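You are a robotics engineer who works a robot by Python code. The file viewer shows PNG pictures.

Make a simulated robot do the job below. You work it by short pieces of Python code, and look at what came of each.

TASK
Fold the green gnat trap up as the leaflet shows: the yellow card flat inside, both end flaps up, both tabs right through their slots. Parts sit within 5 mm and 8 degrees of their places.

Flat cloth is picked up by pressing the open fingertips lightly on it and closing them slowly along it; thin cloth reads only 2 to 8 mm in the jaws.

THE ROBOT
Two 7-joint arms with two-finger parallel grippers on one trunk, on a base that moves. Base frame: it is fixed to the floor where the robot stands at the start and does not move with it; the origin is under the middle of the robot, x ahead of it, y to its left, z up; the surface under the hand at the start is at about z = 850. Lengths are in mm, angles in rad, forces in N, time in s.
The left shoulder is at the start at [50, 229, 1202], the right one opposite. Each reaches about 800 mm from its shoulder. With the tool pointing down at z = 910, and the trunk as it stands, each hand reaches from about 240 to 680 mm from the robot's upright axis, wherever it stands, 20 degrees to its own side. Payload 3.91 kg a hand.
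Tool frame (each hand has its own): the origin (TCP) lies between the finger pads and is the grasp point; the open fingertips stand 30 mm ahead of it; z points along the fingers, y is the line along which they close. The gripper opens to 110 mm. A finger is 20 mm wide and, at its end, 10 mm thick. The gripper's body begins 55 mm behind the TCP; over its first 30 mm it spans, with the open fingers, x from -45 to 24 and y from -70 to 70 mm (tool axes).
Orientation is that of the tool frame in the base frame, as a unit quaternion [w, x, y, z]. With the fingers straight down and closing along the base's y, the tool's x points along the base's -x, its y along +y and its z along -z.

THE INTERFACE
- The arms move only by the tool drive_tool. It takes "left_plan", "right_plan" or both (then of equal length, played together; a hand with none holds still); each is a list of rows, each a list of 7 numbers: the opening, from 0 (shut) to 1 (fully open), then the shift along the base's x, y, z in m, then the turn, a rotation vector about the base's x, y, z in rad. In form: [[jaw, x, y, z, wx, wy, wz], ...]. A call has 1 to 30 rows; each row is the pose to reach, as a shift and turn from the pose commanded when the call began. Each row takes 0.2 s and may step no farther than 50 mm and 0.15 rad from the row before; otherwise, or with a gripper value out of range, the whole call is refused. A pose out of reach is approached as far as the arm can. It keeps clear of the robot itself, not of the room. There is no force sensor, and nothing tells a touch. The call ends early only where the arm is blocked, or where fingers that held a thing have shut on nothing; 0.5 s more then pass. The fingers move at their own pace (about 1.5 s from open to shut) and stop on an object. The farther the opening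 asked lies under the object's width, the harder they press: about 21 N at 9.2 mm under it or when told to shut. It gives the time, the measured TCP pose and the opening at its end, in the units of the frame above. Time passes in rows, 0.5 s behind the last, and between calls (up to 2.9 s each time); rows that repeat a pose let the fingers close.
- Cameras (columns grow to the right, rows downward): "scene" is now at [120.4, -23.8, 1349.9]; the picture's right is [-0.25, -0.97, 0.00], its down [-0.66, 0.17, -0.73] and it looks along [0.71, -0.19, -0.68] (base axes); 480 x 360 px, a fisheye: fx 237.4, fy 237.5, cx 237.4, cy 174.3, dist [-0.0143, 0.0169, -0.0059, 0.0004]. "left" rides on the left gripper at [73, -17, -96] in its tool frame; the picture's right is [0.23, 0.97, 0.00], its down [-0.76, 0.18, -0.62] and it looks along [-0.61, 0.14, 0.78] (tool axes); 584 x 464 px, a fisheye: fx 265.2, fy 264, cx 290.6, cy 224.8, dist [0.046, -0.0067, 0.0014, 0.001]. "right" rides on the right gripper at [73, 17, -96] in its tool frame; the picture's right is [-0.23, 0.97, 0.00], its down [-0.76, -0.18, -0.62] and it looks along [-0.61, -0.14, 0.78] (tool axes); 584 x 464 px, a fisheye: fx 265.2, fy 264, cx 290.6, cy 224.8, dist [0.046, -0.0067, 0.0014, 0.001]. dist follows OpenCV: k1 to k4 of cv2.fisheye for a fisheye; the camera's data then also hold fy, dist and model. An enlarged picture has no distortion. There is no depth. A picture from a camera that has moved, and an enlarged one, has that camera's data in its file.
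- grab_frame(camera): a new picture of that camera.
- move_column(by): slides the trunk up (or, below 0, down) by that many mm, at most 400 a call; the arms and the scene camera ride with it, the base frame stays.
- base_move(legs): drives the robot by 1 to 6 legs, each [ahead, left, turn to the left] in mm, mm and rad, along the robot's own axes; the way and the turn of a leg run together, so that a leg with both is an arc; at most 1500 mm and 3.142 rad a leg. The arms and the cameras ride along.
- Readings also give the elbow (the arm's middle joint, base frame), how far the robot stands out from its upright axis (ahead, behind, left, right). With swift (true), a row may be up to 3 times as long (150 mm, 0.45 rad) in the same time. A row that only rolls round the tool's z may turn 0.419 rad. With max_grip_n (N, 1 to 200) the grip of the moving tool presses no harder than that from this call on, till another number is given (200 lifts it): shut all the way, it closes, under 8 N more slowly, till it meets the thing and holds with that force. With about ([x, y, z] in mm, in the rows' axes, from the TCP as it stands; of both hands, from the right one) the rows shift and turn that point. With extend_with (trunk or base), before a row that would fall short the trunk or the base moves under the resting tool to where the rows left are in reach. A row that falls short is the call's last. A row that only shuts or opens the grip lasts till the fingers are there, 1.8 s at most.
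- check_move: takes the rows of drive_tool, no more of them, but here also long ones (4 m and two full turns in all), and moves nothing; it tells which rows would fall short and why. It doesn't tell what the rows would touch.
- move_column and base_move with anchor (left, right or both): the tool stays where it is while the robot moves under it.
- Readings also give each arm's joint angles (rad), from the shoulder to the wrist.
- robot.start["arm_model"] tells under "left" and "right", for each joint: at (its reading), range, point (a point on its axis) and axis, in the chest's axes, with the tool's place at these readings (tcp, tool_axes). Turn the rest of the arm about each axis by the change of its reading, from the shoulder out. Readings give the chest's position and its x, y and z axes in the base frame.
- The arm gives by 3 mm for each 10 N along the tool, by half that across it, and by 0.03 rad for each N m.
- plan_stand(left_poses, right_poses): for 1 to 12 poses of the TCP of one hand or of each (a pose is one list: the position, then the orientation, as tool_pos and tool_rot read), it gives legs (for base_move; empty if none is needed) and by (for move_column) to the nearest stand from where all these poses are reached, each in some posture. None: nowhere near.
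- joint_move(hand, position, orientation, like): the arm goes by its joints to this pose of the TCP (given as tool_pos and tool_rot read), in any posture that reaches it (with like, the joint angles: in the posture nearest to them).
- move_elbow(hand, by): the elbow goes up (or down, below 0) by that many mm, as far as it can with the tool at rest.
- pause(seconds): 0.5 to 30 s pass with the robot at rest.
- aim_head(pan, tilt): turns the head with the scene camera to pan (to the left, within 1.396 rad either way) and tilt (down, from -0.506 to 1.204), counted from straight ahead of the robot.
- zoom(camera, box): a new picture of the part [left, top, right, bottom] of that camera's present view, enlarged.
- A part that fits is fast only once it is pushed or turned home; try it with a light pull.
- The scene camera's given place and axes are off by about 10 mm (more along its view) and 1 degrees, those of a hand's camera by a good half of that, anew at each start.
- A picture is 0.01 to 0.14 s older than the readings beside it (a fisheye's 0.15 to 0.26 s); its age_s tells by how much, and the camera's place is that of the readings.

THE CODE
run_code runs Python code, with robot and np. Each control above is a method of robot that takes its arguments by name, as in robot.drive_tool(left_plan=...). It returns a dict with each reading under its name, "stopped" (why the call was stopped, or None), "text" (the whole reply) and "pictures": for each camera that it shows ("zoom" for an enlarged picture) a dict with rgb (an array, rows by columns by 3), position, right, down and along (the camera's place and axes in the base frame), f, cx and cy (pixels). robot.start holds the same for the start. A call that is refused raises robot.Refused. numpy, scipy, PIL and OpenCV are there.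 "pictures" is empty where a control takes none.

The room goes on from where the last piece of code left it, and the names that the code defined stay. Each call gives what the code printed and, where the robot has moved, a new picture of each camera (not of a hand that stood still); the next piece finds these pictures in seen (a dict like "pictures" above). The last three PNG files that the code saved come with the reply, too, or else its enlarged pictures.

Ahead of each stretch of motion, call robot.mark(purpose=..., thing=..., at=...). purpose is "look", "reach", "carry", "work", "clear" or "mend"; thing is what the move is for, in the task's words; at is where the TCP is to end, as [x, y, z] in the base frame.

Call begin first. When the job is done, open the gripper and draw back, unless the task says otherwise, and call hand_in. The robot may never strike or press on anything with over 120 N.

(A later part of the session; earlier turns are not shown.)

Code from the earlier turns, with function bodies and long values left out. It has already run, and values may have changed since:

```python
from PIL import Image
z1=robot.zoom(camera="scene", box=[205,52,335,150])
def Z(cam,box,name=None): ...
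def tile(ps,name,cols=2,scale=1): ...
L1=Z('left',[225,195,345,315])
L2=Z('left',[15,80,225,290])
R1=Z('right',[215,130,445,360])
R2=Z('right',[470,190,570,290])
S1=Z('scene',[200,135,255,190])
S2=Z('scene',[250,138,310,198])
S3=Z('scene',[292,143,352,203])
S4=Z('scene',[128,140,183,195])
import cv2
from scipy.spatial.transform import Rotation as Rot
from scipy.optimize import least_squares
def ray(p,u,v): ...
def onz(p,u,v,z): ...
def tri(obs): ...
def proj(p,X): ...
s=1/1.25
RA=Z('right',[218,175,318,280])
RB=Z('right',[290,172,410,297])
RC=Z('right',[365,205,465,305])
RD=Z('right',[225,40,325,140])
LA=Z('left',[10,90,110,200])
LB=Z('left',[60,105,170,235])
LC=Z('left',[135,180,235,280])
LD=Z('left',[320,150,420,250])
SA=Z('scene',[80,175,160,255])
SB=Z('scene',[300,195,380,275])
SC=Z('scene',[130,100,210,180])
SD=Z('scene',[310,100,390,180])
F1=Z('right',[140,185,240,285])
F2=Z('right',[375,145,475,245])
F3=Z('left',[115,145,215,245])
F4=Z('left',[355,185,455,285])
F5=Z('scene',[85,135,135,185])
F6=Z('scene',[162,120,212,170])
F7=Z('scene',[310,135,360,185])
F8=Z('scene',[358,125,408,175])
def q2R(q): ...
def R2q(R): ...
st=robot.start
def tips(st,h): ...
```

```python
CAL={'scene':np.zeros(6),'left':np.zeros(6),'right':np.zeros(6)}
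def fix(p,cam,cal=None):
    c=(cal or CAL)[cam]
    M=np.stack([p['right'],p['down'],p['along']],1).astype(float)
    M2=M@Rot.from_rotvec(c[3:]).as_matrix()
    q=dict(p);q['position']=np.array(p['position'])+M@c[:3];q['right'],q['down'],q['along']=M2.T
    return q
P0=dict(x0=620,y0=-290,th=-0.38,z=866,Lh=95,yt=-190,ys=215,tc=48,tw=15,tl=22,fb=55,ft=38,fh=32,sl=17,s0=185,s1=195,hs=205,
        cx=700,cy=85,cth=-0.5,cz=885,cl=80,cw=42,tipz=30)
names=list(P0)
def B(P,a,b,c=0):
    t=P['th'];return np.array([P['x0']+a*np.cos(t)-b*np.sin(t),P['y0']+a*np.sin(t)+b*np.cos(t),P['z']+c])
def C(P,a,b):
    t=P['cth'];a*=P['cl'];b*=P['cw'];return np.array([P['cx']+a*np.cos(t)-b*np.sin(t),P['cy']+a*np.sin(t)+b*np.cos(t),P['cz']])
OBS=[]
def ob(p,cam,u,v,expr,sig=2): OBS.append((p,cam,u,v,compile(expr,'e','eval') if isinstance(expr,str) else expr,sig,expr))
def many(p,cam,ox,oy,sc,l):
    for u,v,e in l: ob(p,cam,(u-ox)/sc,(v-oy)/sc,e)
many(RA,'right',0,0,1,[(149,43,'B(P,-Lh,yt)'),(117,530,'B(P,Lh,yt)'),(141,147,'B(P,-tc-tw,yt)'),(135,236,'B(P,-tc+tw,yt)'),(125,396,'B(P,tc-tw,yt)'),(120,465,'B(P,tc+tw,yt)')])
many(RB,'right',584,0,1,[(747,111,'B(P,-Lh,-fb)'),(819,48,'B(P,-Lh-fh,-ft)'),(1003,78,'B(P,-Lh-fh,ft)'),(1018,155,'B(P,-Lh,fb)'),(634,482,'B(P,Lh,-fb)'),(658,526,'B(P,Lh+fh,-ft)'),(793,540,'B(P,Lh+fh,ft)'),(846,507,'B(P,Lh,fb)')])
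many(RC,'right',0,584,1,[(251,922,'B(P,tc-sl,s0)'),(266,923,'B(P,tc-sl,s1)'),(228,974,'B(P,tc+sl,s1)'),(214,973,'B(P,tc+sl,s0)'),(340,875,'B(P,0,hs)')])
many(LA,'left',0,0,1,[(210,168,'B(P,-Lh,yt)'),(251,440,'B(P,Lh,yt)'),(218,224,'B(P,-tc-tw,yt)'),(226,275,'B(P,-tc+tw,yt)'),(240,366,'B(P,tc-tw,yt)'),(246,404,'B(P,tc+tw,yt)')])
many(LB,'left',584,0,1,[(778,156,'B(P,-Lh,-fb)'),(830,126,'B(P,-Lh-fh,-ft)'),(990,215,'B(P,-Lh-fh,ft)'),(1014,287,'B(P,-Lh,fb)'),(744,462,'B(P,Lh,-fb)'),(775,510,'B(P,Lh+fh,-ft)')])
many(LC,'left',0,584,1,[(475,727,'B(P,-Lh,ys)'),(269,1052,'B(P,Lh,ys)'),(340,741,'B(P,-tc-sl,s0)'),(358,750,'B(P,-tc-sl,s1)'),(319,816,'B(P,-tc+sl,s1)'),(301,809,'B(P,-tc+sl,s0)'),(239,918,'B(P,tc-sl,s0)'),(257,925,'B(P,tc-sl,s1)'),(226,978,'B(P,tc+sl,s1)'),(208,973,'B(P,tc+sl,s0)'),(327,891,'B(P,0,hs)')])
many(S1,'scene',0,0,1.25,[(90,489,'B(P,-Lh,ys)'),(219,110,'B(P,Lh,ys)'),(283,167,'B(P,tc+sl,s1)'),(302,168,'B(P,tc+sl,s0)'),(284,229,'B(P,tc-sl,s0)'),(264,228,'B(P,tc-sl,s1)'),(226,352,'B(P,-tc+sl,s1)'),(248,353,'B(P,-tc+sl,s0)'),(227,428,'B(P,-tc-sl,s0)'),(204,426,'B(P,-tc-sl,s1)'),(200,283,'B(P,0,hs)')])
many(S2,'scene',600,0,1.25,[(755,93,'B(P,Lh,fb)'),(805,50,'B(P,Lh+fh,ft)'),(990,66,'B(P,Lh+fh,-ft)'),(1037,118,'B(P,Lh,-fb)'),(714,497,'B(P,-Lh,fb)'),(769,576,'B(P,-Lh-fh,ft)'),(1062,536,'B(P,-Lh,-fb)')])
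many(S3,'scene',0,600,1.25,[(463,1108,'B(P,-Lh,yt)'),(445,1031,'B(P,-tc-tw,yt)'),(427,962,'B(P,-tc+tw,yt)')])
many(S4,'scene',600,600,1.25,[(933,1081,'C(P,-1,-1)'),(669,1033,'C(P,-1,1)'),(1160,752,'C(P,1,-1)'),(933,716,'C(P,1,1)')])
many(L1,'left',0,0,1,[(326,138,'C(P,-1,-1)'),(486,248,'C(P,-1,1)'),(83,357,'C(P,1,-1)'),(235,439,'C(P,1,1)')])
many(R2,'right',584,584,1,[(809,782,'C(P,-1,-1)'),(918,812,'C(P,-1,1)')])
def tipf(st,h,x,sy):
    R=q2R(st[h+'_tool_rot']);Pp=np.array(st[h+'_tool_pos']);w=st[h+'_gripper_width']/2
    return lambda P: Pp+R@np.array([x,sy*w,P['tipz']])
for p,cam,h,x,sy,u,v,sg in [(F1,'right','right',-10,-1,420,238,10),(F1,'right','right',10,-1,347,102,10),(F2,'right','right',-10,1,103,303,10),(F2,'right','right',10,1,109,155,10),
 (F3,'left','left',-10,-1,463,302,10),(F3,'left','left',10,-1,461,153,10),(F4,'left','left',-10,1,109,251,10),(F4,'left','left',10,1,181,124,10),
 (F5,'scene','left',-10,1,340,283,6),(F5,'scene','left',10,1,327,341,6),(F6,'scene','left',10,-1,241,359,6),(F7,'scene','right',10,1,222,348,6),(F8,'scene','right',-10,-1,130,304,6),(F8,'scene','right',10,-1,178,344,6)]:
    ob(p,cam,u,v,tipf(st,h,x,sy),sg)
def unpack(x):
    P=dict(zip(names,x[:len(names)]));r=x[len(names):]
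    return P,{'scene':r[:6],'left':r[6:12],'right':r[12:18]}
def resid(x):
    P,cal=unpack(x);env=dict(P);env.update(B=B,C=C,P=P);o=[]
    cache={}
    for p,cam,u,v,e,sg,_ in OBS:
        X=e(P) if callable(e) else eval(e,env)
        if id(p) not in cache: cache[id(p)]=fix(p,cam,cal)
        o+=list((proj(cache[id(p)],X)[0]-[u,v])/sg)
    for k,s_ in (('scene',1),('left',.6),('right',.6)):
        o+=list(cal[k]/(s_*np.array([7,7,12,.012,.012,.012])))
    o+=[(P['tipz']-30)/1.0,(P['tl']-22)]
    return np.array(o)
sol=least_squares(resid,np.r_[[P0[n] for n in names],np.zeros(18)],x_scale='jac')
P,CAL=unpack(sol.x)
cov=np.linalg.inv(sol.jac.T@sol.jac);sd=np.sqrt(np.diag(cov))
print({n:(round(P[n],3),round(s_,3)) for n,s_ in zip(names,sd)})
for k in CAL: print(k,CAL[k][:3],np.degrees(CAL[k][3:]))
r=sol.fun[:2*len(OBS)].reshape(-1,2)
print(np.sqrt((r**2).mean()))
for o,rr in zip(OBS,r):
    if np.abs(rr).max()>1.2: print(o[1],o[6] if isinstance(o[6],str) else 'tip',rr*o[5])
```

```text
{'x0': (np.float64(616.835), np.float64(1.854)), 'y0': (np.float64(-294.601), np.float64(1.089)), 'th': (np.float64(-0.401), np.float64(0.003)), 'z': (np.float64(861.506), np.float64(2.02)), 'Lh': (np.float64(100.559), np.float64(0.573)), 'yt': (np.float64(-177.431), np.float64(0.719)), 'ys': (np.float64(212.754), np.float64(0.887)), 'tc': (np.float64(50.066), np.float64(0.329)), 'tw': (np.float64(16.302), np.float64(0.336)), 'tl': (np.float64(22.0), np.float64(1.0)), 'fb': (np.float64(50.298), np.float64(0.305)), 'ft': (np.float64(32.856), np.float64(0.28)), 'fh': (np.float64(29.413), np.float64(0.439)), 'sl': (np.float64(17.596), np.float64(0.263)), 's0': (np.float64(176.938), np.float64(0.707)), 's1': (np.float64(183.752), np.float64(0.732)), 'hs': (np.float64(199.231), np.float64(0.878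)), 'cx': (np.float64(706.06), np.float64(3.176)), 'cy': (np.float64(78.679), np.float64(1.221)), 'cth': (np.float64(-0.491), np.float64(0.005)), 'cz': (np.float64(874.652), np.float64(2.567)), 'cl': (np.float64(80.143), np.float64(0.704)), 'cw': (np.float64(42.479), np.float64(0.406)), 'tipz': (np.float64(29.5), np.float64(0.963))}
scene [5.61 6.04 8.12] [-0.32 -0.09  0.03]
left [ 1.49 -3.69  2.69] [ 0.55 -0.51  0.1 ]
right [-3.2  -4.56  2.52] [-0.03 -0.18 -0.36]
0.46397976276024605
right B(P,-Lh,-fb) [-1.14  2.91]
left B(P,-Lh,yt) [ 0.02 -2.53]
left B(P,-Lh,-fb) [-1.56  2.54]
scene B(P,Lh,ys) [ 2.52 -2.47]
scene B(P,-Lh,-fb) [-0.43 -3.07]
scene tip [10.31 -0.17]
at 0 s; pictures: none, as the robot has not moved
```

```python
P={k:float(v) for k,v in P.items()}
def toB(X,P_=None):
    P_=P_ or P
    t=P_['th'];d=np.array(X)-[P_['x0'],P_['y0'],P_['z']]
    return np.array([d[0]*np.cos(t)+d[1]*np.sin(t),-d[0]*np.sin(t)+d[1]*np.cos(t),d[2]])
def ortho(p,cam,a0,a1,b0,b1,c=0,s=3,grid=10,P_=None):
    P_=P_ or P
    q=fix(p,cam);aa=np.arange(a1,a0,-1/s);bb=np.arange(b1,b0,-1/s)
    Bb,Aa=np.meshgrid(bb,aa);X=B(P_,Aa.ravel(),Bb.ravel(),np.full(Aa.size,c)).T
    uv=proj(q,X).astype(np.float32).reshape(*Aa.shape,2)
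    im=cv2.remap(p['rgb'],uv[...,0],uv[...,1],cv2.INTER_CUBIC).copy()
    for b in range(int(np.ceil(b0/grid))*grid,int(b1),grid):
        x=int(round((b1-b)*s));cv2.line(im,(x,0),(x,6),(255,255,255),1)
        if b%(2*grid)==0: cv2.putText(im,str(b),(x-12,18),0,.35,(255,255,255),1)
    for a in range(int(np.ceil(a0/grid))*grid,int(a1),grid):
        y=int(round((a1-a)*s));cv2.line(im,(0,y),(6,y),(255,255,255),1)
        if a%(2*grid)==0: cv2.putText(im,str(a),(8,y+4),0,.35,(255,255,255),1)
    return im
SM=Z('scene',[240,128,320,208])
tile([ortho(RB,'right',-150,160,-90,90),ortho(SM,'scene',-150,160,-90,90)],'a.png',2)
RT=Z('right',[222,194,250,222]);ST=Z('scene',[329,174,349,194]);LS=Z('left',[172,198,200,226]);SS=Z('scene',[210,164,232,186])
tile([ortho(RT,'right',-75,-25,-210,-160,s=11,grid=5),ortho(ST,'scene',-75,-25,-210,-160,s=11,grid=5),ortho(LS,'left',-75,-25,160,210,s=11,grid=5),ortho(SS,'scene',-75,-25,160,210,s=11,grid=5)],'b.png',2)
zb=P['z']-3
for nm,p,cam,u,v,z in [('board NR',SB,'scene',674-480,239,zb),('board NR',RD,'right',877-584,856-584,zb),('board NR bottom',SB,'scene',672-480,250,850),('board NL',SA,'scene',172,246,zb),('board FL',SC,'scene',132,729-480,zb),('board FR',S3,'scene',228/1.25,74/1.25,zb),
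   ('leaflet BL',S1,'scene',136/1.25,76/1.25,853),('leaflet BR',S3,'scene',316/1.25,59/1.25,853),('table NL',SA,'scene',88,264,850)]:
    X=onz(fix(p,cam),u,v,z);print(nm,X,toB(X))
X,e=tri([(fix(S3,'scene'),316/1.25,59/1.25),(fix(LA,'left'),289,490)]);print('leaflet BR',toB(X),e)
X,e=tri([(fix(S1,'scene'),136/1.25,76/1.25),(fix(LC,'left'),338,1109-584)]);print('leaflet BL',toB(X),e)
p=fix(z1['pictures']['zoom'],'scene')
for u,v in [(32,104),(447,113)]:
    o,d=ray(p,u,v);print([toB(o+d*t).round(0).tolist() for t in (700,750,800,850,900)])
```

```text
board NR [ 327.23 -335.89  858.51] [-250.55 -151.     -3.  ]
board NR [ 325.32 -335.25  858.51] [-252.56 -151.16   -3.  ]
board NR bottom [ 325.5  -336.59  850.  ] [-251.87 -152.32  -11.51]
board NL [536.09 247.56 858.51] [-285.85  467.7    -3.  ]
board FL [890.72 119.26 858.51] [ 90.73 487.92  -3.  ]
board FR [ 682.76 -463.36  858.51] [ 126.54 -129.66   -3.  ]
leaflet BL [ 832.41 -112.19  853.  ] [127.33 252.06  -8.51]
leaflet BR [ 689.36 -507.72  853.  ] [ 149.92 -167.94   -8.51]
table NL [542.27 297.14 850.  ] [-299.51  515.77  -11.51]
leaflet BR [ 155.04 -169.53  -12.34] [0.3, 0.3]
leaflet BL [127.13 251.99  -8.33] [0.0, 0.0]
[[96.0, 215.0, 300.0], [143.0, 227.0, 287.0], [190.0, 239.0, 274.0], [237.0, 250.0, 262.0], [284.0, 262.0, 249.0]]
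[[99.0, -110.0, 305.0], [146.0, -121.0, 293.0], [193.0, -133.0, 280.0], [240.0, -144.0, 268.0], [287.0, -156.0, 255.0]]
at 0 s; pictures: a.png, b.png
```

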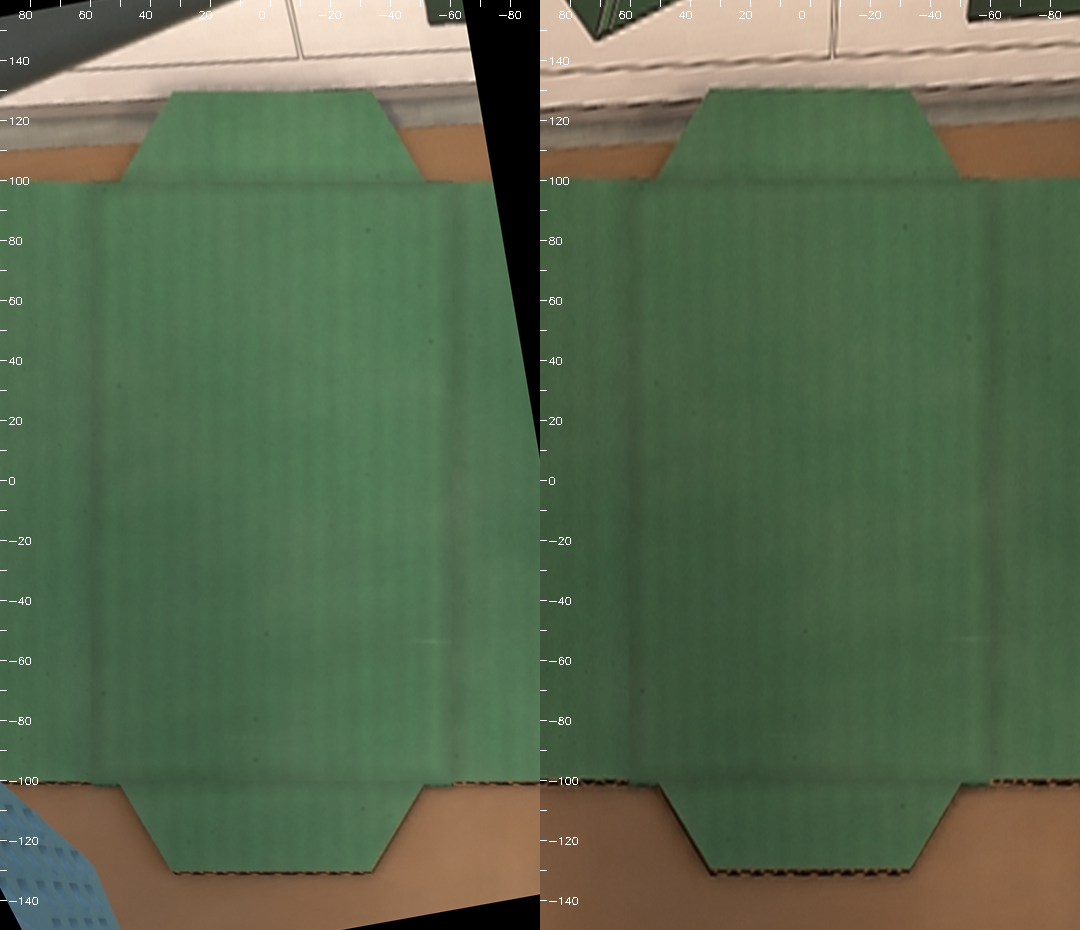

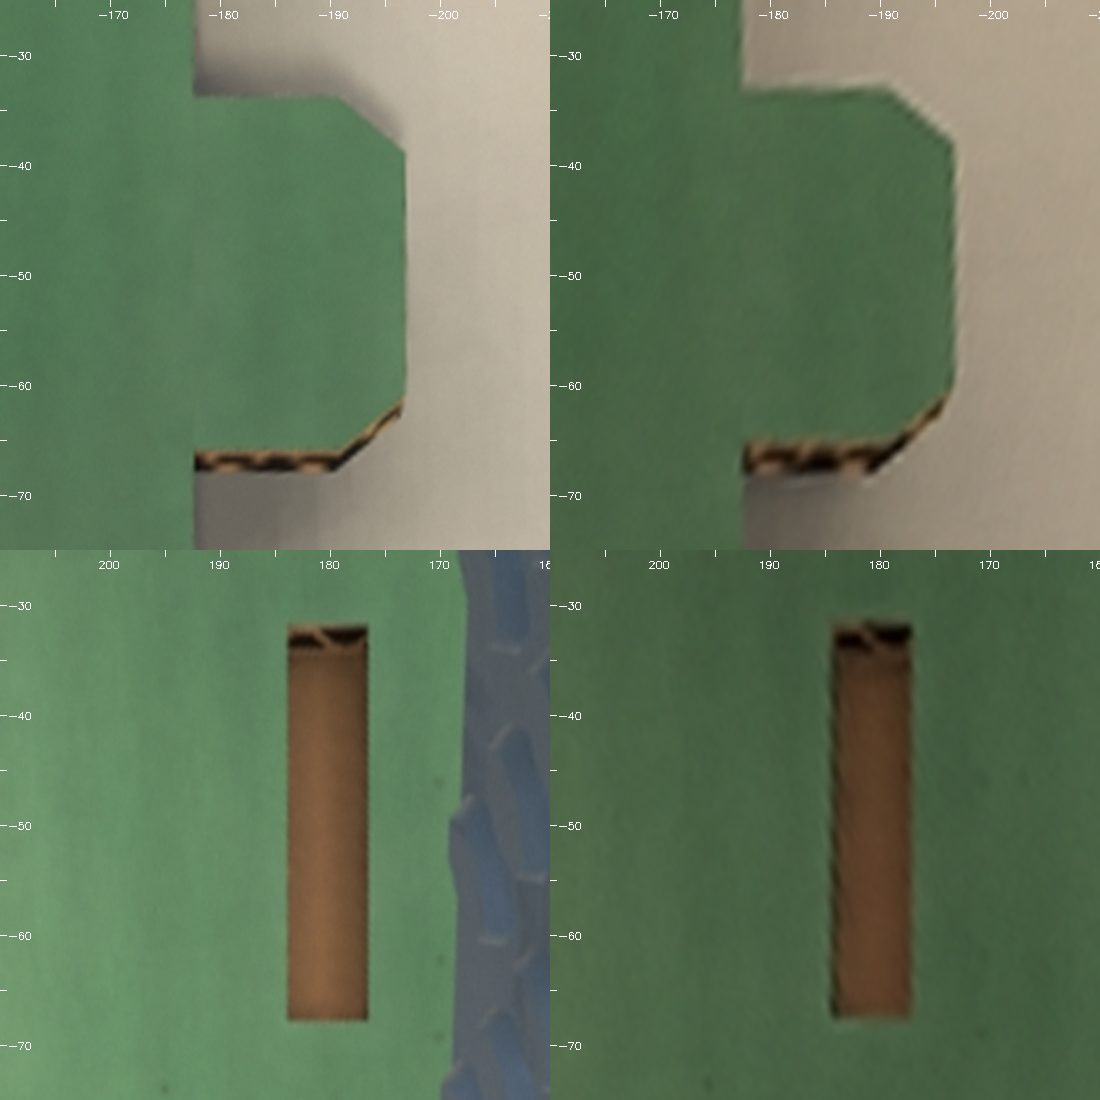

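```python
G1=Z('left',[270,0,430,160]);G2=Z('right',[290,0,450,160]);G3=Z('left',[110,0,290,180]);G4=Z('right',[20,0,200,180])
tile([G1,G2,G3,G4],'a.png',2)
G5=Z('scene',[90,210,250,360]);G6=Z('scene',[270,210,430,360])
tile([G5,G6],'b.png',2,1.2)
Image.fromarray(robot.start['pictures']['scene']['rgb']).resize((1200,900),Image.LANCZOS).save('c.png')
```

```text
at 0 s; pictures: a.png, b.png, c.png
```

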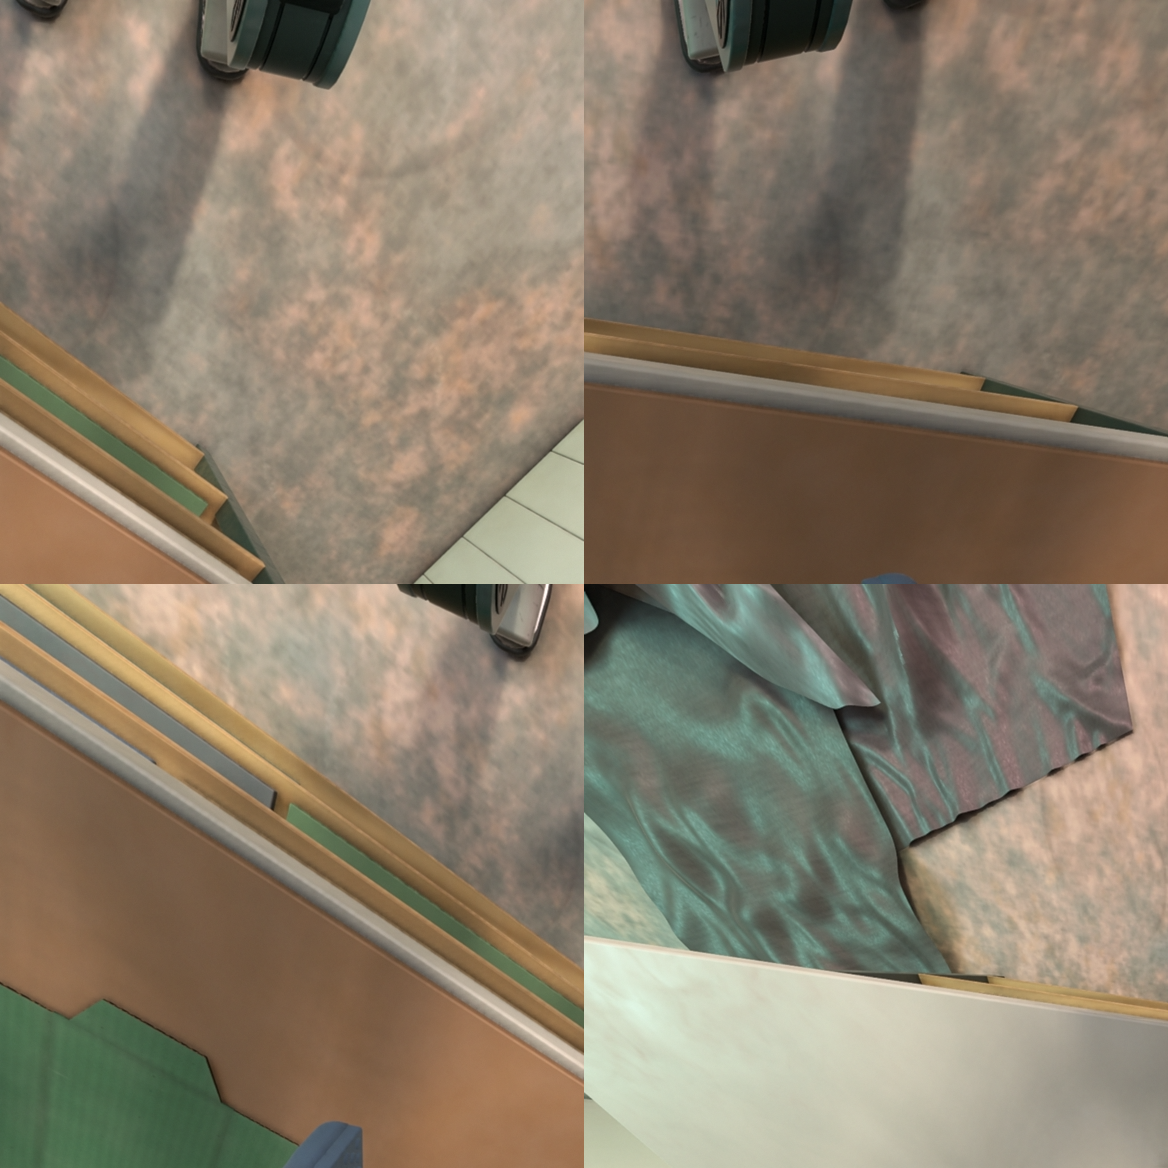

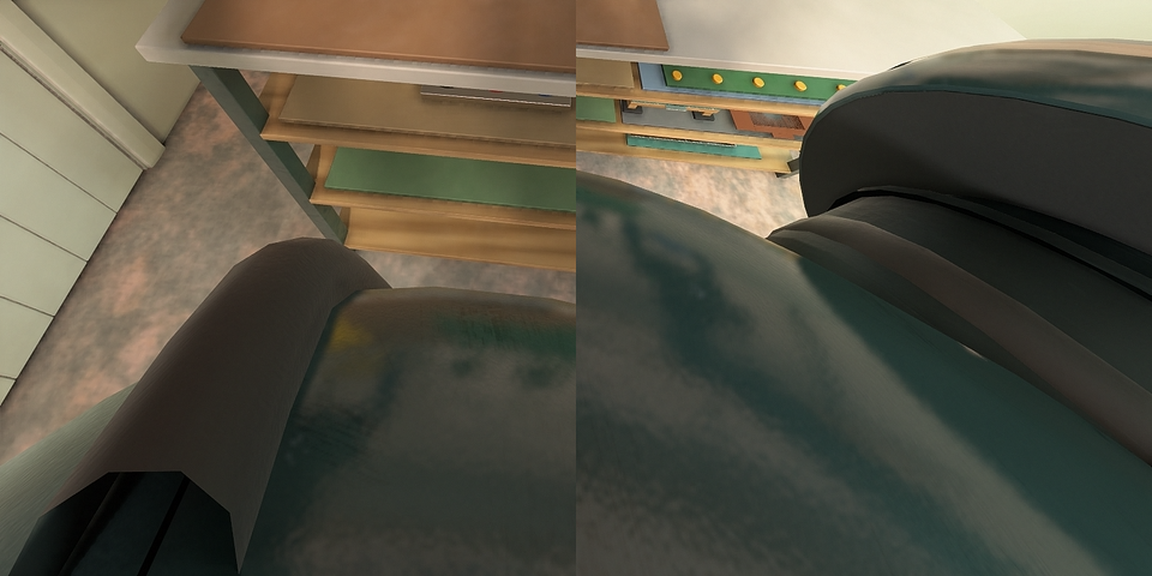

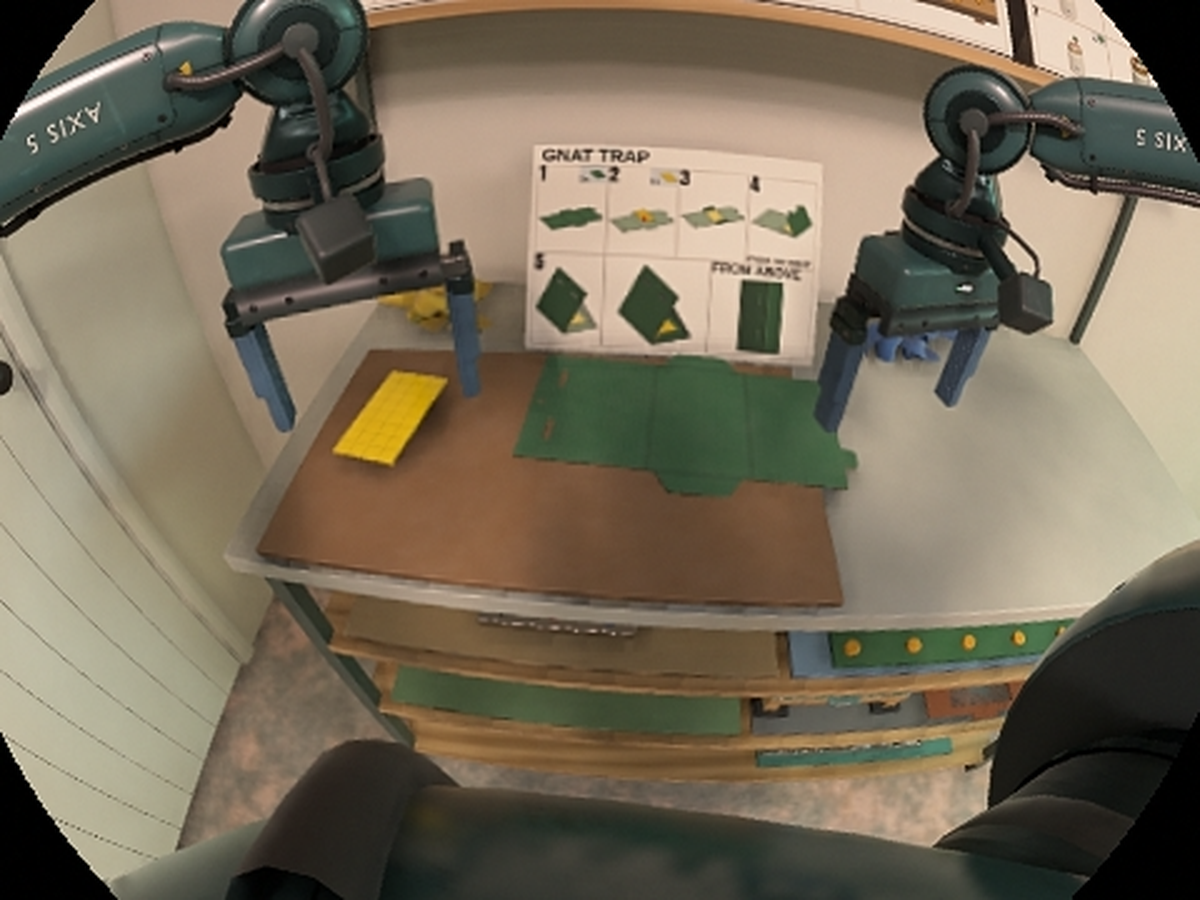

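```python
print('toe L',onz(fix(G1,'left'),222,82,0),onz(fix(G2,'right'),905-584,10,0))
print('toe R',onz(fix(G3,'left'),515,660-584,0),onz(fix(G2,'right'),705-584,75,0))
for z in (400,500,600): print('knee',z,onz(fix(G1,'left'),330,88,z),onz(fix(G1,'left'),245,66,z),onz(fix(G2,'right'),728-584,70,z),onz(fix(G2,'right'),835-584,48,z),onz(fix(G3,'left'),490,631-584,z))
for nm,o in [('shelf1',[(fix(G1,'left'),264,568),(fix(G5,'scene'),260/1.2,136/1.2)]),('shelf2',[(fix(G1,'left'),227,497),(fix(G5,'scene'),310/1.2,200/1.2),(fix(G2,'right'),1079-584,406)]),('shelf3',[(fix(G1,'left'),204,455),(fix(G5,'scene'),344/1.2,245/1.2),(fix(G2,'right'),985-584,377)])]:
    X,e=tri(o);print(nm,X,toB(X),e)
for u,v in [(0,352),(583,436)]:
    X=onz(fix(G2,'right'),u,v+14,850);print('edge',X,toB(X))
print('robot',toB([0,0,0]))
print('left wall',onz(fix(G1,'left'),410,583,0),toB(onz(fix(G1,'left'),410,583,0)),toB(onz(fix(G1,'left'),583,420,0)))
def Rz(t): return Rot.from_rotvec([0,0,t]).as_matrix()
def Rv(v): return Rot.from_rotvec(v).as_matrix()
RD0=np.diag([-1.,1,-1])
print(robot.plan_stand(left_poses=[[706,79,900]+R2q(Rz(-.49)@RD0)]))
print(robot.plan_stand(left_poses=[[617,-295,890]+R2q(Rz(-.4)@RD0)]))
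print(robot.plan_stand(left_poses=[[706,79,900]+R2q(Rz(-.49)@RD0),[617,-295,890]+R2q(Rz(-.4)@RD0)]))
```

```text
toe L [105.43 137.94   0.  ] [102.82 126.04   0.  ]
toe R [ 106.57 -120.82    0.  ] [ 100.82 -143.73    0.  ]
knee 400 [162.83 200.95 400.  ] [167.41 116.28 400.  ] [ 164.05 -175.29  400.  ] [172.6  -77.72 400.  ] [ 168.49 -105.96  400.  ]
knee 500 [184.28 178.92 500.  ] [188.31 104.38 500.  ] [ 179.21 -191.2   500.  ] [ 186.71 -105.79  500.  ] [189.26 -91.26 500.  ]
knee 600 [205.72 156.9  600.  ] [209.21  92.49 600.  ] [ 194.38 -207.11  600.  ] [ 200.81 -133.87  600.  ] [210.03 -76.57 600.  ]
shelf1 [570.88 267.21 563.11] [-261.49  499.37 -298.4 ] [0.4, 0.4]
shelf2 [557.94 256.32 340.08] [-269.16  484.29 -521.43] [0.9, 0.9, 0.5]
shelf3 [559.31 258.27  83.92] [-268.65  486.62 -777.59] [1.6, 0.2, 1.8]
edge [ 319.23 -331.86  850.  ] [-259.49 -150.41  -11.51]
edge [432.14 -19.86 850.  ] [-277.24  180.91  -11.51]
robot [-682.89   30.62 -861.51]
left wall [722.69 798.28   0.  ] [-328.89 1047.58 -861.51] [-714.34 1034.92 -861.51]
{'stopped': None, 'text': 'legs: [[75.0, -75.0, 0.0], [0.0, 0.0, -0.524]]\nby: 0.0', 'legs': [[75.0, -75.0, 0.0], [0.0, 0.0, -0.524]], 'by': 0.0, 'pictures': {}}
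{'stopped': None, 'text': 'legs: [[75.0, -75.0, 0.0], [0.0, 0.0, -1.047]]\nby: 0.0', 'legs': [[75.0, -75.0, 0.0], [0.0, 0.0, -1.047]], 'by': 0.0, 'pictures': {}}
{'stopped': None, 'text': 'legs: [[75.0, -150.0, 0.0], [0.0, 0.0, -0.524]]\nby: -100.0', 'legs': [[75.0, -150.0, 0.0], [0.0, 0.0, -0.524]], 'by': -100.0, 'pictures': {}}
at 0 s; pictures: scene
```

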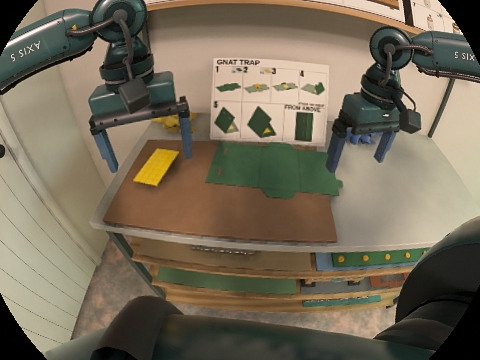

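```python
def RB_(yaw=0,lean_left=0,lean_fwd=0,P_=None):
    """tool orientation in sheet frame: yaw from default, then the body leaning left / forward (deg)"""
    P_=P_ or P
    return Rz(P_['th'])@Rv([-np.radians(lean_left),0,0])@Rv([0,np.radians(lean_fwd),0])@Rz(np.radians(yaw))@RD0
def tcp_from(pt,R,loc): return np.array(pt)-R@np.array(loc,float)
stand=B(P,-490,130);stand[2]=0;hd=-0.347
def hyp(X,R): return Rz(-hd)@(np.array(X)-stand),Rz(-hd)@R
def chk(seqL=None,seqR=None):
    kw={}
    for h,seq in (('left',seqL),('right',seqR)):
        if not seq: continue
        p0=np.array(st[h+'_tool_pos']);R0=q2R(st[h+'_tool_rot']);rows=[]
        for X,R,j in seq:
            X,R=hyp(X,R);rows.append([j]+list((X-p0)/1000)+list(Rot.from_matrix(R@R0.T).as_rotvec()))
        kw[h+'_plan']=[[float(v) for v in r] for r in rows]
    return robot.check_move(**kw)['text']
Rh=RB_(0,45)
hold=(tcp_from(B(P,0,48,0),Rh,[0,10,30]),Rh,0)
seqL=[(B(P,-108,382,42),RB_(-5),1),(B(P,-45,0,30),RB_(0),.8),hold]
print(chk(seqL))
Rf=RB_(90,0,8);Rn=RB_(90,0,-8)
far=(B(P,97,-15,30),Rf,.65);near=(B(P,-117,-15,30),Rn,.3)
print(chk(seqL+[hold]*7,[(B(P,-100,-180,200),RB_(-90),.7),(B(P,-50,-200,150),RB_(-180),.7),(B(P,0,-150,120),RB_(-270),.7),far,(B(P,70,-15,50),Rf,.3),(B(P,0,-15,100),RB_(90),.3),near,(B(P,-80,-15,50),Rn,.3),(B(P,0,-180,60),RB_(180,-25),.3),(B(P,0,-180,30),RB_(180,-25),.3)]))
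print(chk(None,[(B(P,-50,-200,150),RB_(45),.7),(B(P,0,-150,120),RB_(90),.7),far,near]))
Rf2=RB_(-90,0,8);Rn2=RB_(-90,0,-8)
print(chk(seqL+[hold]*7,[(B(P,-100,-180,200),RB_(-30),.7),(B(P,-50,-200,150),RB_(-60),.7),(B(P,0,-150,120),RB_(-90),.7),(far[0],Rf2,.65),(B(P,70,-15,50),Rf2,.3),(B(P,0,-65,100),RB_(-90),.3),(near[0],Rn2,.3),(B(P,-80,-15,50),Rn2,.3),(B(P,0,-180,60),RB_(180,-25),.3),(B(P,0,-180,30),RB_(180,-25),.3)]))
print(stand)
```

```text
every row is in reach
right hand would fall short: row 2, 3, 4, 5, 6, 7, 8, 9, 10 (row 2: joint 1, 7 at its end (1 is at the shoulder); short by 40.0 mm and 2.513 rad; another posture of the arm reaches the last pose; with extend_with the robot looks for a place from which the rows are in reach)
right hand would fall short: row 1, 2, 3, 4 (row 1: joint 1, 7 at its end (1 is at the shoulder); short by 30.0 mm and 0.175 rad; another posture of the arm reaches the last pose; with extend_with the robot looks for a place from which the rows are in reach)
right hand would fall short: row 4, 5, 6, 7, 8, 9, 10 (row 4: joint 1, 2 at its end (1 is at the shoulder); short by 120.0 mm and 0.087 rad; another posture of the arm reaches the last pose; with extend_with the robot looks for a place from which the rows are in reach)
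[216.38  16.26   0.  ]
at 0 s; pictures: scene
```

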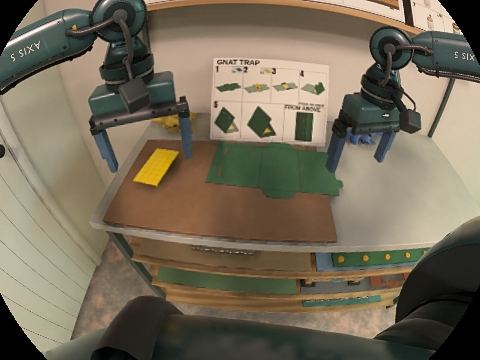

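```python
AM=robot.start['arm_model']
def rodr(ax,t):
    x,y,z=ax;K=np.array([[0,-z,y],[z,0,-x],[-y,x,0]]);return np.eye(3)+np.sin(t)*K+(1-np.cos(t))*K@K
def fk(h,q,full=False):
    m=AM[h];R=np.eye(3);t=np.zeros(3);pts=[];axs=[]
    for i in range(7):
        ax=np.array(m['axis'][i]);ax=ax/np.linalg.norm(ax);p=np.array(m['point'][i])
        pts.append(R@p+t);axs.append(R@ax)
        Ri=rodr(ax,q[i]-m['at'][i]);t=t+R@(p-Ri@p);R=R@Ri
    X=R@np.array(m['tcp'])+t;Rt=R@np.array(m['tool_axes']).T
    return (X,Rt,np.array(pts),np.array(axs)) if full else (X,Rt)
def ik(h,X,R,q0,n=60):
    q=np.array(q0,float);rg=np.array(AM[h]['range'])
    for _ in range(n):
        x,Rt,pts,axs=fk(h,q,True)
        e=np.r_[(X-x)/300,Rot.from_matrix(R@Rt.T).as_rotvec()]
        if np.linalg.norm(e)<1e-4: break
        J=np.r_[np.cross(axs,x-pts).T/300,axs.T]
        dq=J.T@np.linalg.solve(J@J.T+1e-3*np.eye(6),e)
        q=np.clip(q+dq*min(1,.3/np.abs(dq).max()),rg[:,0]+.03,rg[:,1]-.03)
    return q,np.linalg.norm(e),pts[3]
CH=np.array([0,0,1202.])
rng=np.random.default_rng(0);rg=np.array(AM['right']['range'])
for nm,(X,R,_) in (('far',far),('near',near)):
    X,R=hyp(X,R);out=[]
    for k in range(60):
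        q,e,el=ik('right',X-CH,R,rng.uniform(rg[:,0],rg[:,1]))
        if e<1e-3: out.append((np.minimum(q-rg[:,0],rg[:,1]-q).min(),q,el))
    out.sort(key=lambda o:-o[0]);print(nm,X)
    for o in out[:9]: print('  ',round(o[0],2),o[1],o[2].round(0))
```

```text
far [ 578.36 -176.34  891.51]
   0.44 [ 1.58  0.28 -2.13  0.87  2.04 -1.28 -1.04] [ 353. -297.   -9.]
   0.42 [ 1.26  0.33 -1.35  0.87 -1.79  1.59  2.14] [ 337. -310.  -87.]
   0.28 [ 1.12  0.27 -0.98  0.87 -2.12  1.73  2.09] [ 328. -295. -122.]
   0.28 [ 1.12  0.27 -0.98  0.87 -2.12  1.73  2.09] [ 328. -295. -122.]
   0.18 [ 1.03  0.19 -0.69  0.87 -2.41  1.83  2.  ] [ 321. -274. -145.]
   0.15 [ 1.    0.15 -0.58  0.87 -2.53  1.86  1.96] [ 318. -264. -153.]
   0.12 [ 0.97  0.1  -0.45  0.87  0.48 -1.89 -1.23] [ 315. -251. -160.]
   0.11 [ 0.97  0.09 -0.43  0.87  0.45 -1.89 -1.24] [ 315. -248. -161.]
   0.1 [ 1.68  0.18 -2.46  0.87  2.38 -1.16 -1.13] [ 357. -273.   19.]
near [ 364.67 -164.84  891.51]
   0.34 [ 0.96  0.83 -1.34  2.17  0.98 -1.57 -0.24] [ 235. -446. -123.]
   0.34 [ 1.42  0.83 -1.85  2.17  1.11 -1.3  -0.08] [ 270. -444.  -40.]
   0.32 [ 1.76  0.7  -2.25  2.17  1.2  -1.04  0.04] [ 295. -417.   34.]
   0.24 [ 0.65  0.74 -0.98  2.17  0.84 -1.76 -0.39] [ 205. -426. -184.]
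   0.21 [ 1.85  0.64 -2.35  2.17  1.23 -0.95  0.09] [ 302. -402.   57.]
   0.21 [ 0.6   0.71 -0.92  2.17  0.81 -1.8  -0.43] [ 198. -419. -196.]
   0.2 [ 0.6   0.71 -0.92  2.17  0.81 -1.8  -0.43] [ 198. -419. -196.]
   0.2 [ 0.59  0.71 -0.91  2.17 -2.34  1.81  2.71] [ 197. -418. -198.]
   0.12 [ 0.49  0.64 -0.79  2.17 -2.41  1.88  2.63] [ 184. -402. -221.]
at 0 s; pictures: none, as the robot has not moved
```

```python
def best(h,X,R,q0,n=25):
    rg=np.array(AM[h]['range']);out=[]
    for k in range(n):
        q,e,el=ik(h,X-CH,R,np.clip(np.array(q0)+rng.normal(0,.5,7)*(k>0),rg[:,0],rg[:,1]))
        if e<1e-3 and np.sign(q[5])==np.sign(q0[5]): out.append((np.minimum(q-rg[:,0],rg[:,1]-q).min(),q,el))
    if not out: return None
    return max(out,key=lambda o:o[0])
def wallpt(side,phi,r,a=0,n=0,P_=None):
    f=np.radians(phi);return B(P_ or P,a,side*(60+r*np.cos(f)+n*np.sin(f)),r*np.sin(f)-n*np.cos(f))
q=[1.5,.5,-1.9,1.5,1.4,-1.3,-.5]
for nm,X,R in [('ready',B(P,-60,-130,230),RB_(90)),('far',)+far[:2],('near',)+near[:2],('tab0',B(P,0,-180,30),RB_(0,-25)),('tab45',wallpt(-1,45,115),RB_(0,-45)),('tab90',wallpt(-1,90,115),RB_(0,0)),('tab132',wallpt(-1,132,115),RB_(0,42)),
    ('tabhold',wallpt(-1,125,80,n=30),RB_(0,-50)),('side',wallpt(-1,125,70,a=-100),RB_(0,35,-45))]:
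    b=best('right',*hyp(X,R),q)
    print('R',nm,None if b is None else (round(b[0],2),b[1],b[2].round(0)))
    if b: q=b[1]
q=st['left_joint angles']
for nm,X,R in [('card',)+seqL[0][:2],('place',)+seqL[1][:2],('hold',)+hold[:2],('s0',B(P,0,200,28),RB_(0,8)),('s45',wallpt(1,45,160),RB_(0,45)),('s90',wallpt(1,90,160),RB_(0,0)),('s120',wallpt(1,120,160),RB_(0,-30)),('s120n',wallpt(1,120,160,a=-80),RB_(0,-30)),('s120t',wallpt(1,120,160),RB_(0,-30,-25)),('push',wallpt(1,120,90,n=30),RB_(0,40))]:
    b=best('left',*hyp(X,R),q)
    print('L',nm,None if b is None else (round(b[0],2),b[1],b[2].round(0)))
    if b: q=b[1]
```

```text
R ready (np.float64(0.49), array([ 2.17,  1.04, -2.05,  1.94,  1.86, -1.52, -0.7 ]), array([ 196., -488.,   89.]))
R far (np.float64(0.65), array([ 1.49,  0.31, -1.92,  0.87,  1.84, -1.36, -1.  ]), array([ 349., -306.,  -30.]))
R near (np.float64(0.34), array([ 1.3 ,  0.85, -1.71,  2.17,  1.08, -1.37, -0.12]), array([ 261., -448.,  -63.]))
R tab0 (np.float64(0.87), array([ 1.22,  1.12, -1.53,  1.47,  1.89, -1.14,  0.26]), array([ 193., -500.,  -51.]))
R tab45 (np.float64(0.75), array([ 0.9 ,  1.11, -1.03,  1.46,  2.07, -1.25,  0.17]), array([ 177., -499.,  -88.]))
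R tab90 (np.float64(0.61), array([ 1.77,  0.77, -1.96,  1.71,  1.68, -1.31,  0.95]), array([ 283., -431.,   40.]))
R tab132 (np.float64(0.32), array([ 1.75,  0.06, -2.24,  1.34,  1.68, -1.68,  1.22]), array([ 358., -231.,   44.]))
R tabhold (np.float64(0.88), array([ 0.85,  0.95, -0.99,  1.58,  1.98, -1.12,  0.37]), array([ 203., -472., -119.]))
R side (np.float64(0.27), array([-0.12,  0.06, -0.6 ,  2.24, -0.87, -1.59,  0.13]), array([  30., -236., -310.]))
L card (np.float64(0.51), array([ 1.16,  0.98, -1.44,  2.01, -1.87,  1.47, -2.26]), array([224., 476., -73.]))
L place (np.float64(0.12), array([ 1.27, -0.28, -1.57,  0.97, -1.86,  1.48, -1.93]), array([329., 125., -87.]))
L hold (np.float64(0.6), array([ 1.01,  0.23, -1.29,  1.28, -1.58,  0.94, -2.4 ]), array([ 313.,  280., -158.]))
L s0 (np.float64(0.76), array([ 1.4 ,  0.36, -1.72,  1.42, -1.63,  1.22, -2.13]), array([342., 319., -54.]))
L s45 (np.float64(0.61), array([ 0.95,  0.47, -0.95,  1.54, -1.58,  1.26, -2.39]), array([ 287.,  355., -156.]))
L s90 (np.float64(0.29), array([ 1.6 , -0.11, -1.58,  1.08, -1.54,  1.57, -2.  ]), array([356., 175.,   8.]))
L s120 None
L s120n None
L s120t None
L push (np.float64(0.6), array([ 1.36,  0.2 , -1.6 ,  1.33, -1.35,  0.85, -2.22]), array([351., 270., -64.]))
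at 0 s; pictures: none, as the robot has not moved
```

```python
stand=B(P,-489,100);stand[2]=0;hd=-0.347
v=Rz(-hd/2)@stand/np.sinc(hd/2/np.pi)
print(stand,v)
robot.mark(purpose="reach",thing="yellow card",at=[float(x) for x in stand+Rz(hd)@np.array(st['left_tool_pos'])])
last=robot.base_move(legs=[[float(v[0]),float(v[1]),hd]])
print(last['text'])
```

```text
[205.59 -11.75   0.  ] [205.57  24.03   0.  ]
clock: 5.7
left_tool_pos: [556.1, -68.5, 1144.0]
left_tool_rot: [0.001, 0.121, 0.993, 0.001]
left_gripper_width: 110.0
left_joint angles: [1.984, 0.36, -1.649, 1.689, -1.18, 1.593, -1.82]
left_elbow: [536.9, 231.3, 1319.5]
right_tool_pos: [417.5, -396.7, 1111.8]
right_tool_rot: [0.0, 0.123, 0.992, 0.0]
right_gripper_width: 109.8
right_joint angles: [-0.258, 2.204, 0.314, 2.101, -1.03, 1.276, -2.508]
right_elbow: [143.2, -488.8, 1378.8]
trunk travel left (down, up): [-422.0, 81.0]
robot x, y, heading: [144.0, -0.9, -0.25]
stands out: [460.0, 295.0, 376.0, 550.0]
chest position: [144.5, -1.3, 1201.5]
chest axes: [[0.9699, -0.2433, 0.0], [0.2433, 0.9699, 0.0], [0.0, 0.0, 1.0]]
head pan, tilt: [-0.255, 0.745]
stopped in leg 1: the robot was blocked (the scanner: something stands in the base's way); the commanded pose is now the measured one
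at 6 s; pictures: scene, right, left
```

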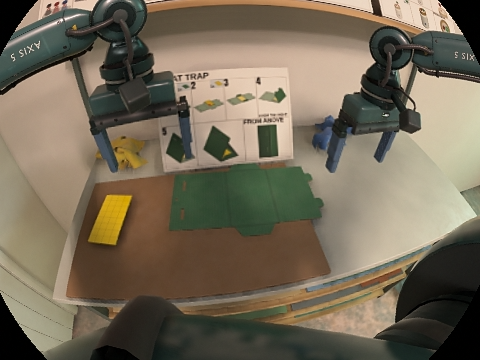

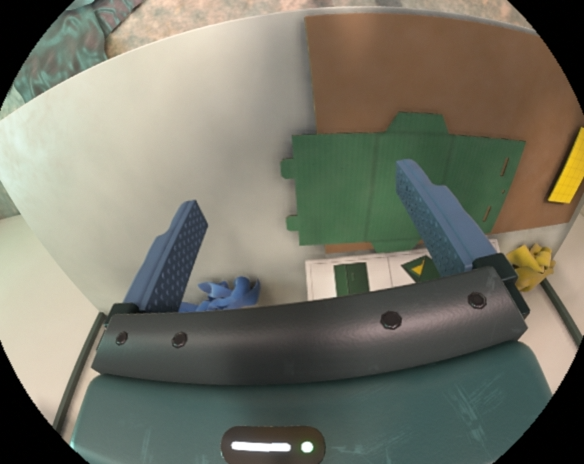

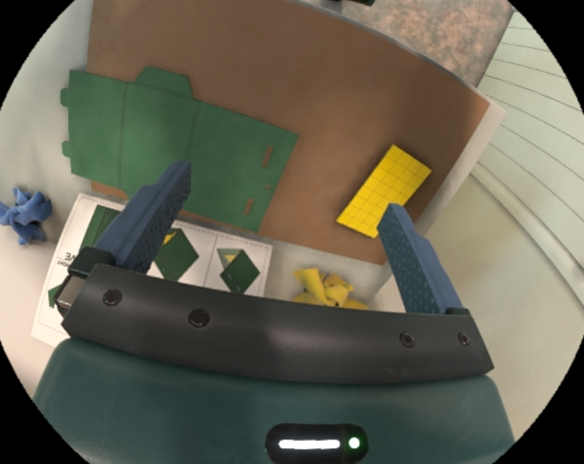

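```python
from scipy.ndimage import map_coordinates
def zoomat(cam,pts,pad=8,minw=None):
    p=robot.grab_frame(camera=cam)['pictures'][cam]
    uv=proj(fix(p,cam),pts);lo=uv.min(0)-pad;hi=uv.max(0)+pad
    H,W=p['rgb'].shape[:2];c=(lo+hi)/2;w=max((hi-lo).max(),minw or W/6)/2
    return Z(cam,[max(0,c[0]-w),max(0,c[1]-w),min(W,c[0]+w),min(H,c[1]+w)])
def feat(p,kind):
    I=p['rgb'].astype(float)+4;s=I.sum(2)
    return (I[...,1]-np.maximum(I[...,0],I[...,2]))/s if kind=='g' else (I[...,1]-I[...,2])/s
def edgeobs(p,cam,segs,kind,P_,rng_=10,n=5):
    """segs: (f0,f1,fin) functions of P; returns measured edge points"""
    q=fix(p,cam);F=cv2.GaussianBlur(feat(p,kind),(0,0),.8);H,W=F.shape;out=[]
    I=p['rgb'].astype(float);blue=((I[...,2]-I[...,0])/(I.sum(2)+1)>0.03)&(I[...,2]>I[...,1]*.93)
    for f0,f1,fi in segs:
        for t in np.linspace(.15,.85,n):
            X=f0(P_)*(1-t)+f1(P_)*t;d=f1(P_)-f0(P_);d/=np.linalg.norm(d)
            if (X-q['position'])@q['along']<20: continue
            u,u2,ui=proj(q,[X,X+d,X+fi(P_)]);tt=(u2-u)/np.linalg.norm(u2-u);nn=np.array([tt[1],-tt[0]])
            if nn@(ui-u)>0: nn=-nn
            s=np.arange(-rng_,rng_+.1,.5);pts=u+s[:,None]*nn
            if pts.min()<3 or pts[:,0].max()>W-4 or pts[:,1].max()>H-4: continue
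            if blue[pts[:,1].astype(int),pts[:,0].astype(int)].any(): continue
            pr=np.mean([map_coordinates(F,[pts[:,1]+k*tt[1],pts[:,0]+k*tt[0]],order=1) for k in (-2,-1,0,1,2)],0)
            hi=pr[:4].mean();lo=pr[-4:].mean()
            if hi<(.06 if kind=='g' else .25) or hi-lo<.08: continue
            lo=max(lo,-.04);th=(hi+lo)/2;k=np.argmax(pr<th)
            if k==0: continue
            ss=s[k-1]+.5*(pr[k-1]-th)/(pr[k-1]-pr[k]);out.append((f0,f1,u+ss*nn))
    return out
def outline(P):
    L,fb,ft,fh,yt,ys,tc,tw=[P[k] for k in 'Lh fb ft fh yt ys tc tw'.split()]
    return [(-L,yt),(-L,-fb-12),None,(-L,-fb),(-L-fh,-ft),(-L-fh,ft),(-L,fb),None,(-L,fb+12),(-L,ys),(L,ys),(L,fb),(L+fh,ft),(L+fh,-ft),(L,-fb),(L,yt),(tc+tw,yt),None,(tc-tw,yt),(-tc+tw,yt),None,(-tc-tw,yt),(-L,yt)]
def sheetsegs(pose=lambda P:P):
    o=outline(P);S=[]
    for i in range(len(o)-1):
        if o[i] is None or o[i+1] is None: continue
        f0=lambda P,i=i:B(pose(P),*outline(P)[i]);f1=lambda P,i=i:B(pose(P),*outline(P)[i+1])
        def fi(P,f0=f0,f1=f1):
            d=f1(P)-f0(P);return np.array([d[1],-d[0],0])/np.linalg.norm(d)
        S.append((f0,f1,fi))
    return S
def cardsegs(pose=lambda P:P):
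    o=[(-1,-1),(-1,1),(1,1),(1,-1),(-1,-1)];S=[]
    for i in range(4):
        f0=lambda P,i=i:C(pose(P),*o[i]);f1=lambda P,i=i:C(pose(P),*o[i+1])
        def fi(P,f0=f0,f1=f1):
            d=f1(P)-f0(P);return np.array([d[1],-d[0],0])/np.linalg.norm(d)
        S.append((f0,f1,fi))
    return S
def draw(p,cam,polys,col=(255,0,0),im=None):
    im=p['rgb'].copy() if im is None else im;q=fix(p,cam)
    for pl in polys:
        pl=np.array(pl,float)
        if len(pl)>1: pl=np.concatenate([np.linspace(pl[i],pl[i+1],8) for i in range(len(pl)-1)])
        pl=pl[(pl-q['position'])@q['along']>10]
        if not len(pl): continue
        uv=np.clip(proj(q,pl),-5000,5000)
        if len(uv)==1: cv2.circle(im,tuple(int(round(x)) for x in uv[0]),3,col,1)
        else: cv2.polylines(im,[np.round(uv*16).astype(np.int32)],False,col,1,cv2.LINE_AA,4)
    return im
SHOTS=[]
def sheetshot(cam,P_,pose=lambda P:P,regs=((-130,130,-200,-40),(-130,130,-70,70),(-110,110,50,215))):
    ps=[];ims=[]
    for a0,a1,b0,b1 in regs:
        p=zoomat(cam,[B(pose(P_),a,b) for a in (a0,a1) for b in (b0,b1)]);e=edgeobs(p,cam,sheetsegs(pose),'g',P_,rng_=14);ps.append((p,e))
        im=draw(p,cam,[[s[0](P_),s[1](P_)] for s in sheetsegs(pose)])
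        for _,_,u in e: cv2.circle(im,(int(round(u[0])),int(round(u[1]))),2,(255,255,0),-1)
        ims.append(im)
    return (cam,ps),ims
allim=[]
for cam in ('scene','left','right'):
    s_,ims=sheetshot(cam,P);SHOTS.append(s_);allim+=ims
tile(allim,'a.png',3,.8)
cc=[C(P,a,b) for a,b in [(-1,-1),(-1,1),(1,1),(1,-1),(-1,-1)]]
K1=zoomat('scene',cc,minw=60);K2=zoomat('left',cc);K3=zoomat('right',cc,minw=60)
tile([K1,K2,K3],'b.png',2)
for p,cam in ((K1,'scene'),(K2,'left'),(K3,'right')): print(proj(fix(p,cam),cc[:4]).round(1).tolist())
```

```text
[[292.5, 357.6], [98.6, 359.3], [259.1, 84.1], [416.1, 82.9]]
[[318.0, 81.3], [518.6, 196.7], [212.8, 523.8], [35.7, 447.7]]
[[536.5, 98.4], [774.1, 104.3], [314.0, 494.9], [138.6, 491.2]]
at 6 s; pictures: a.png, b.png
```

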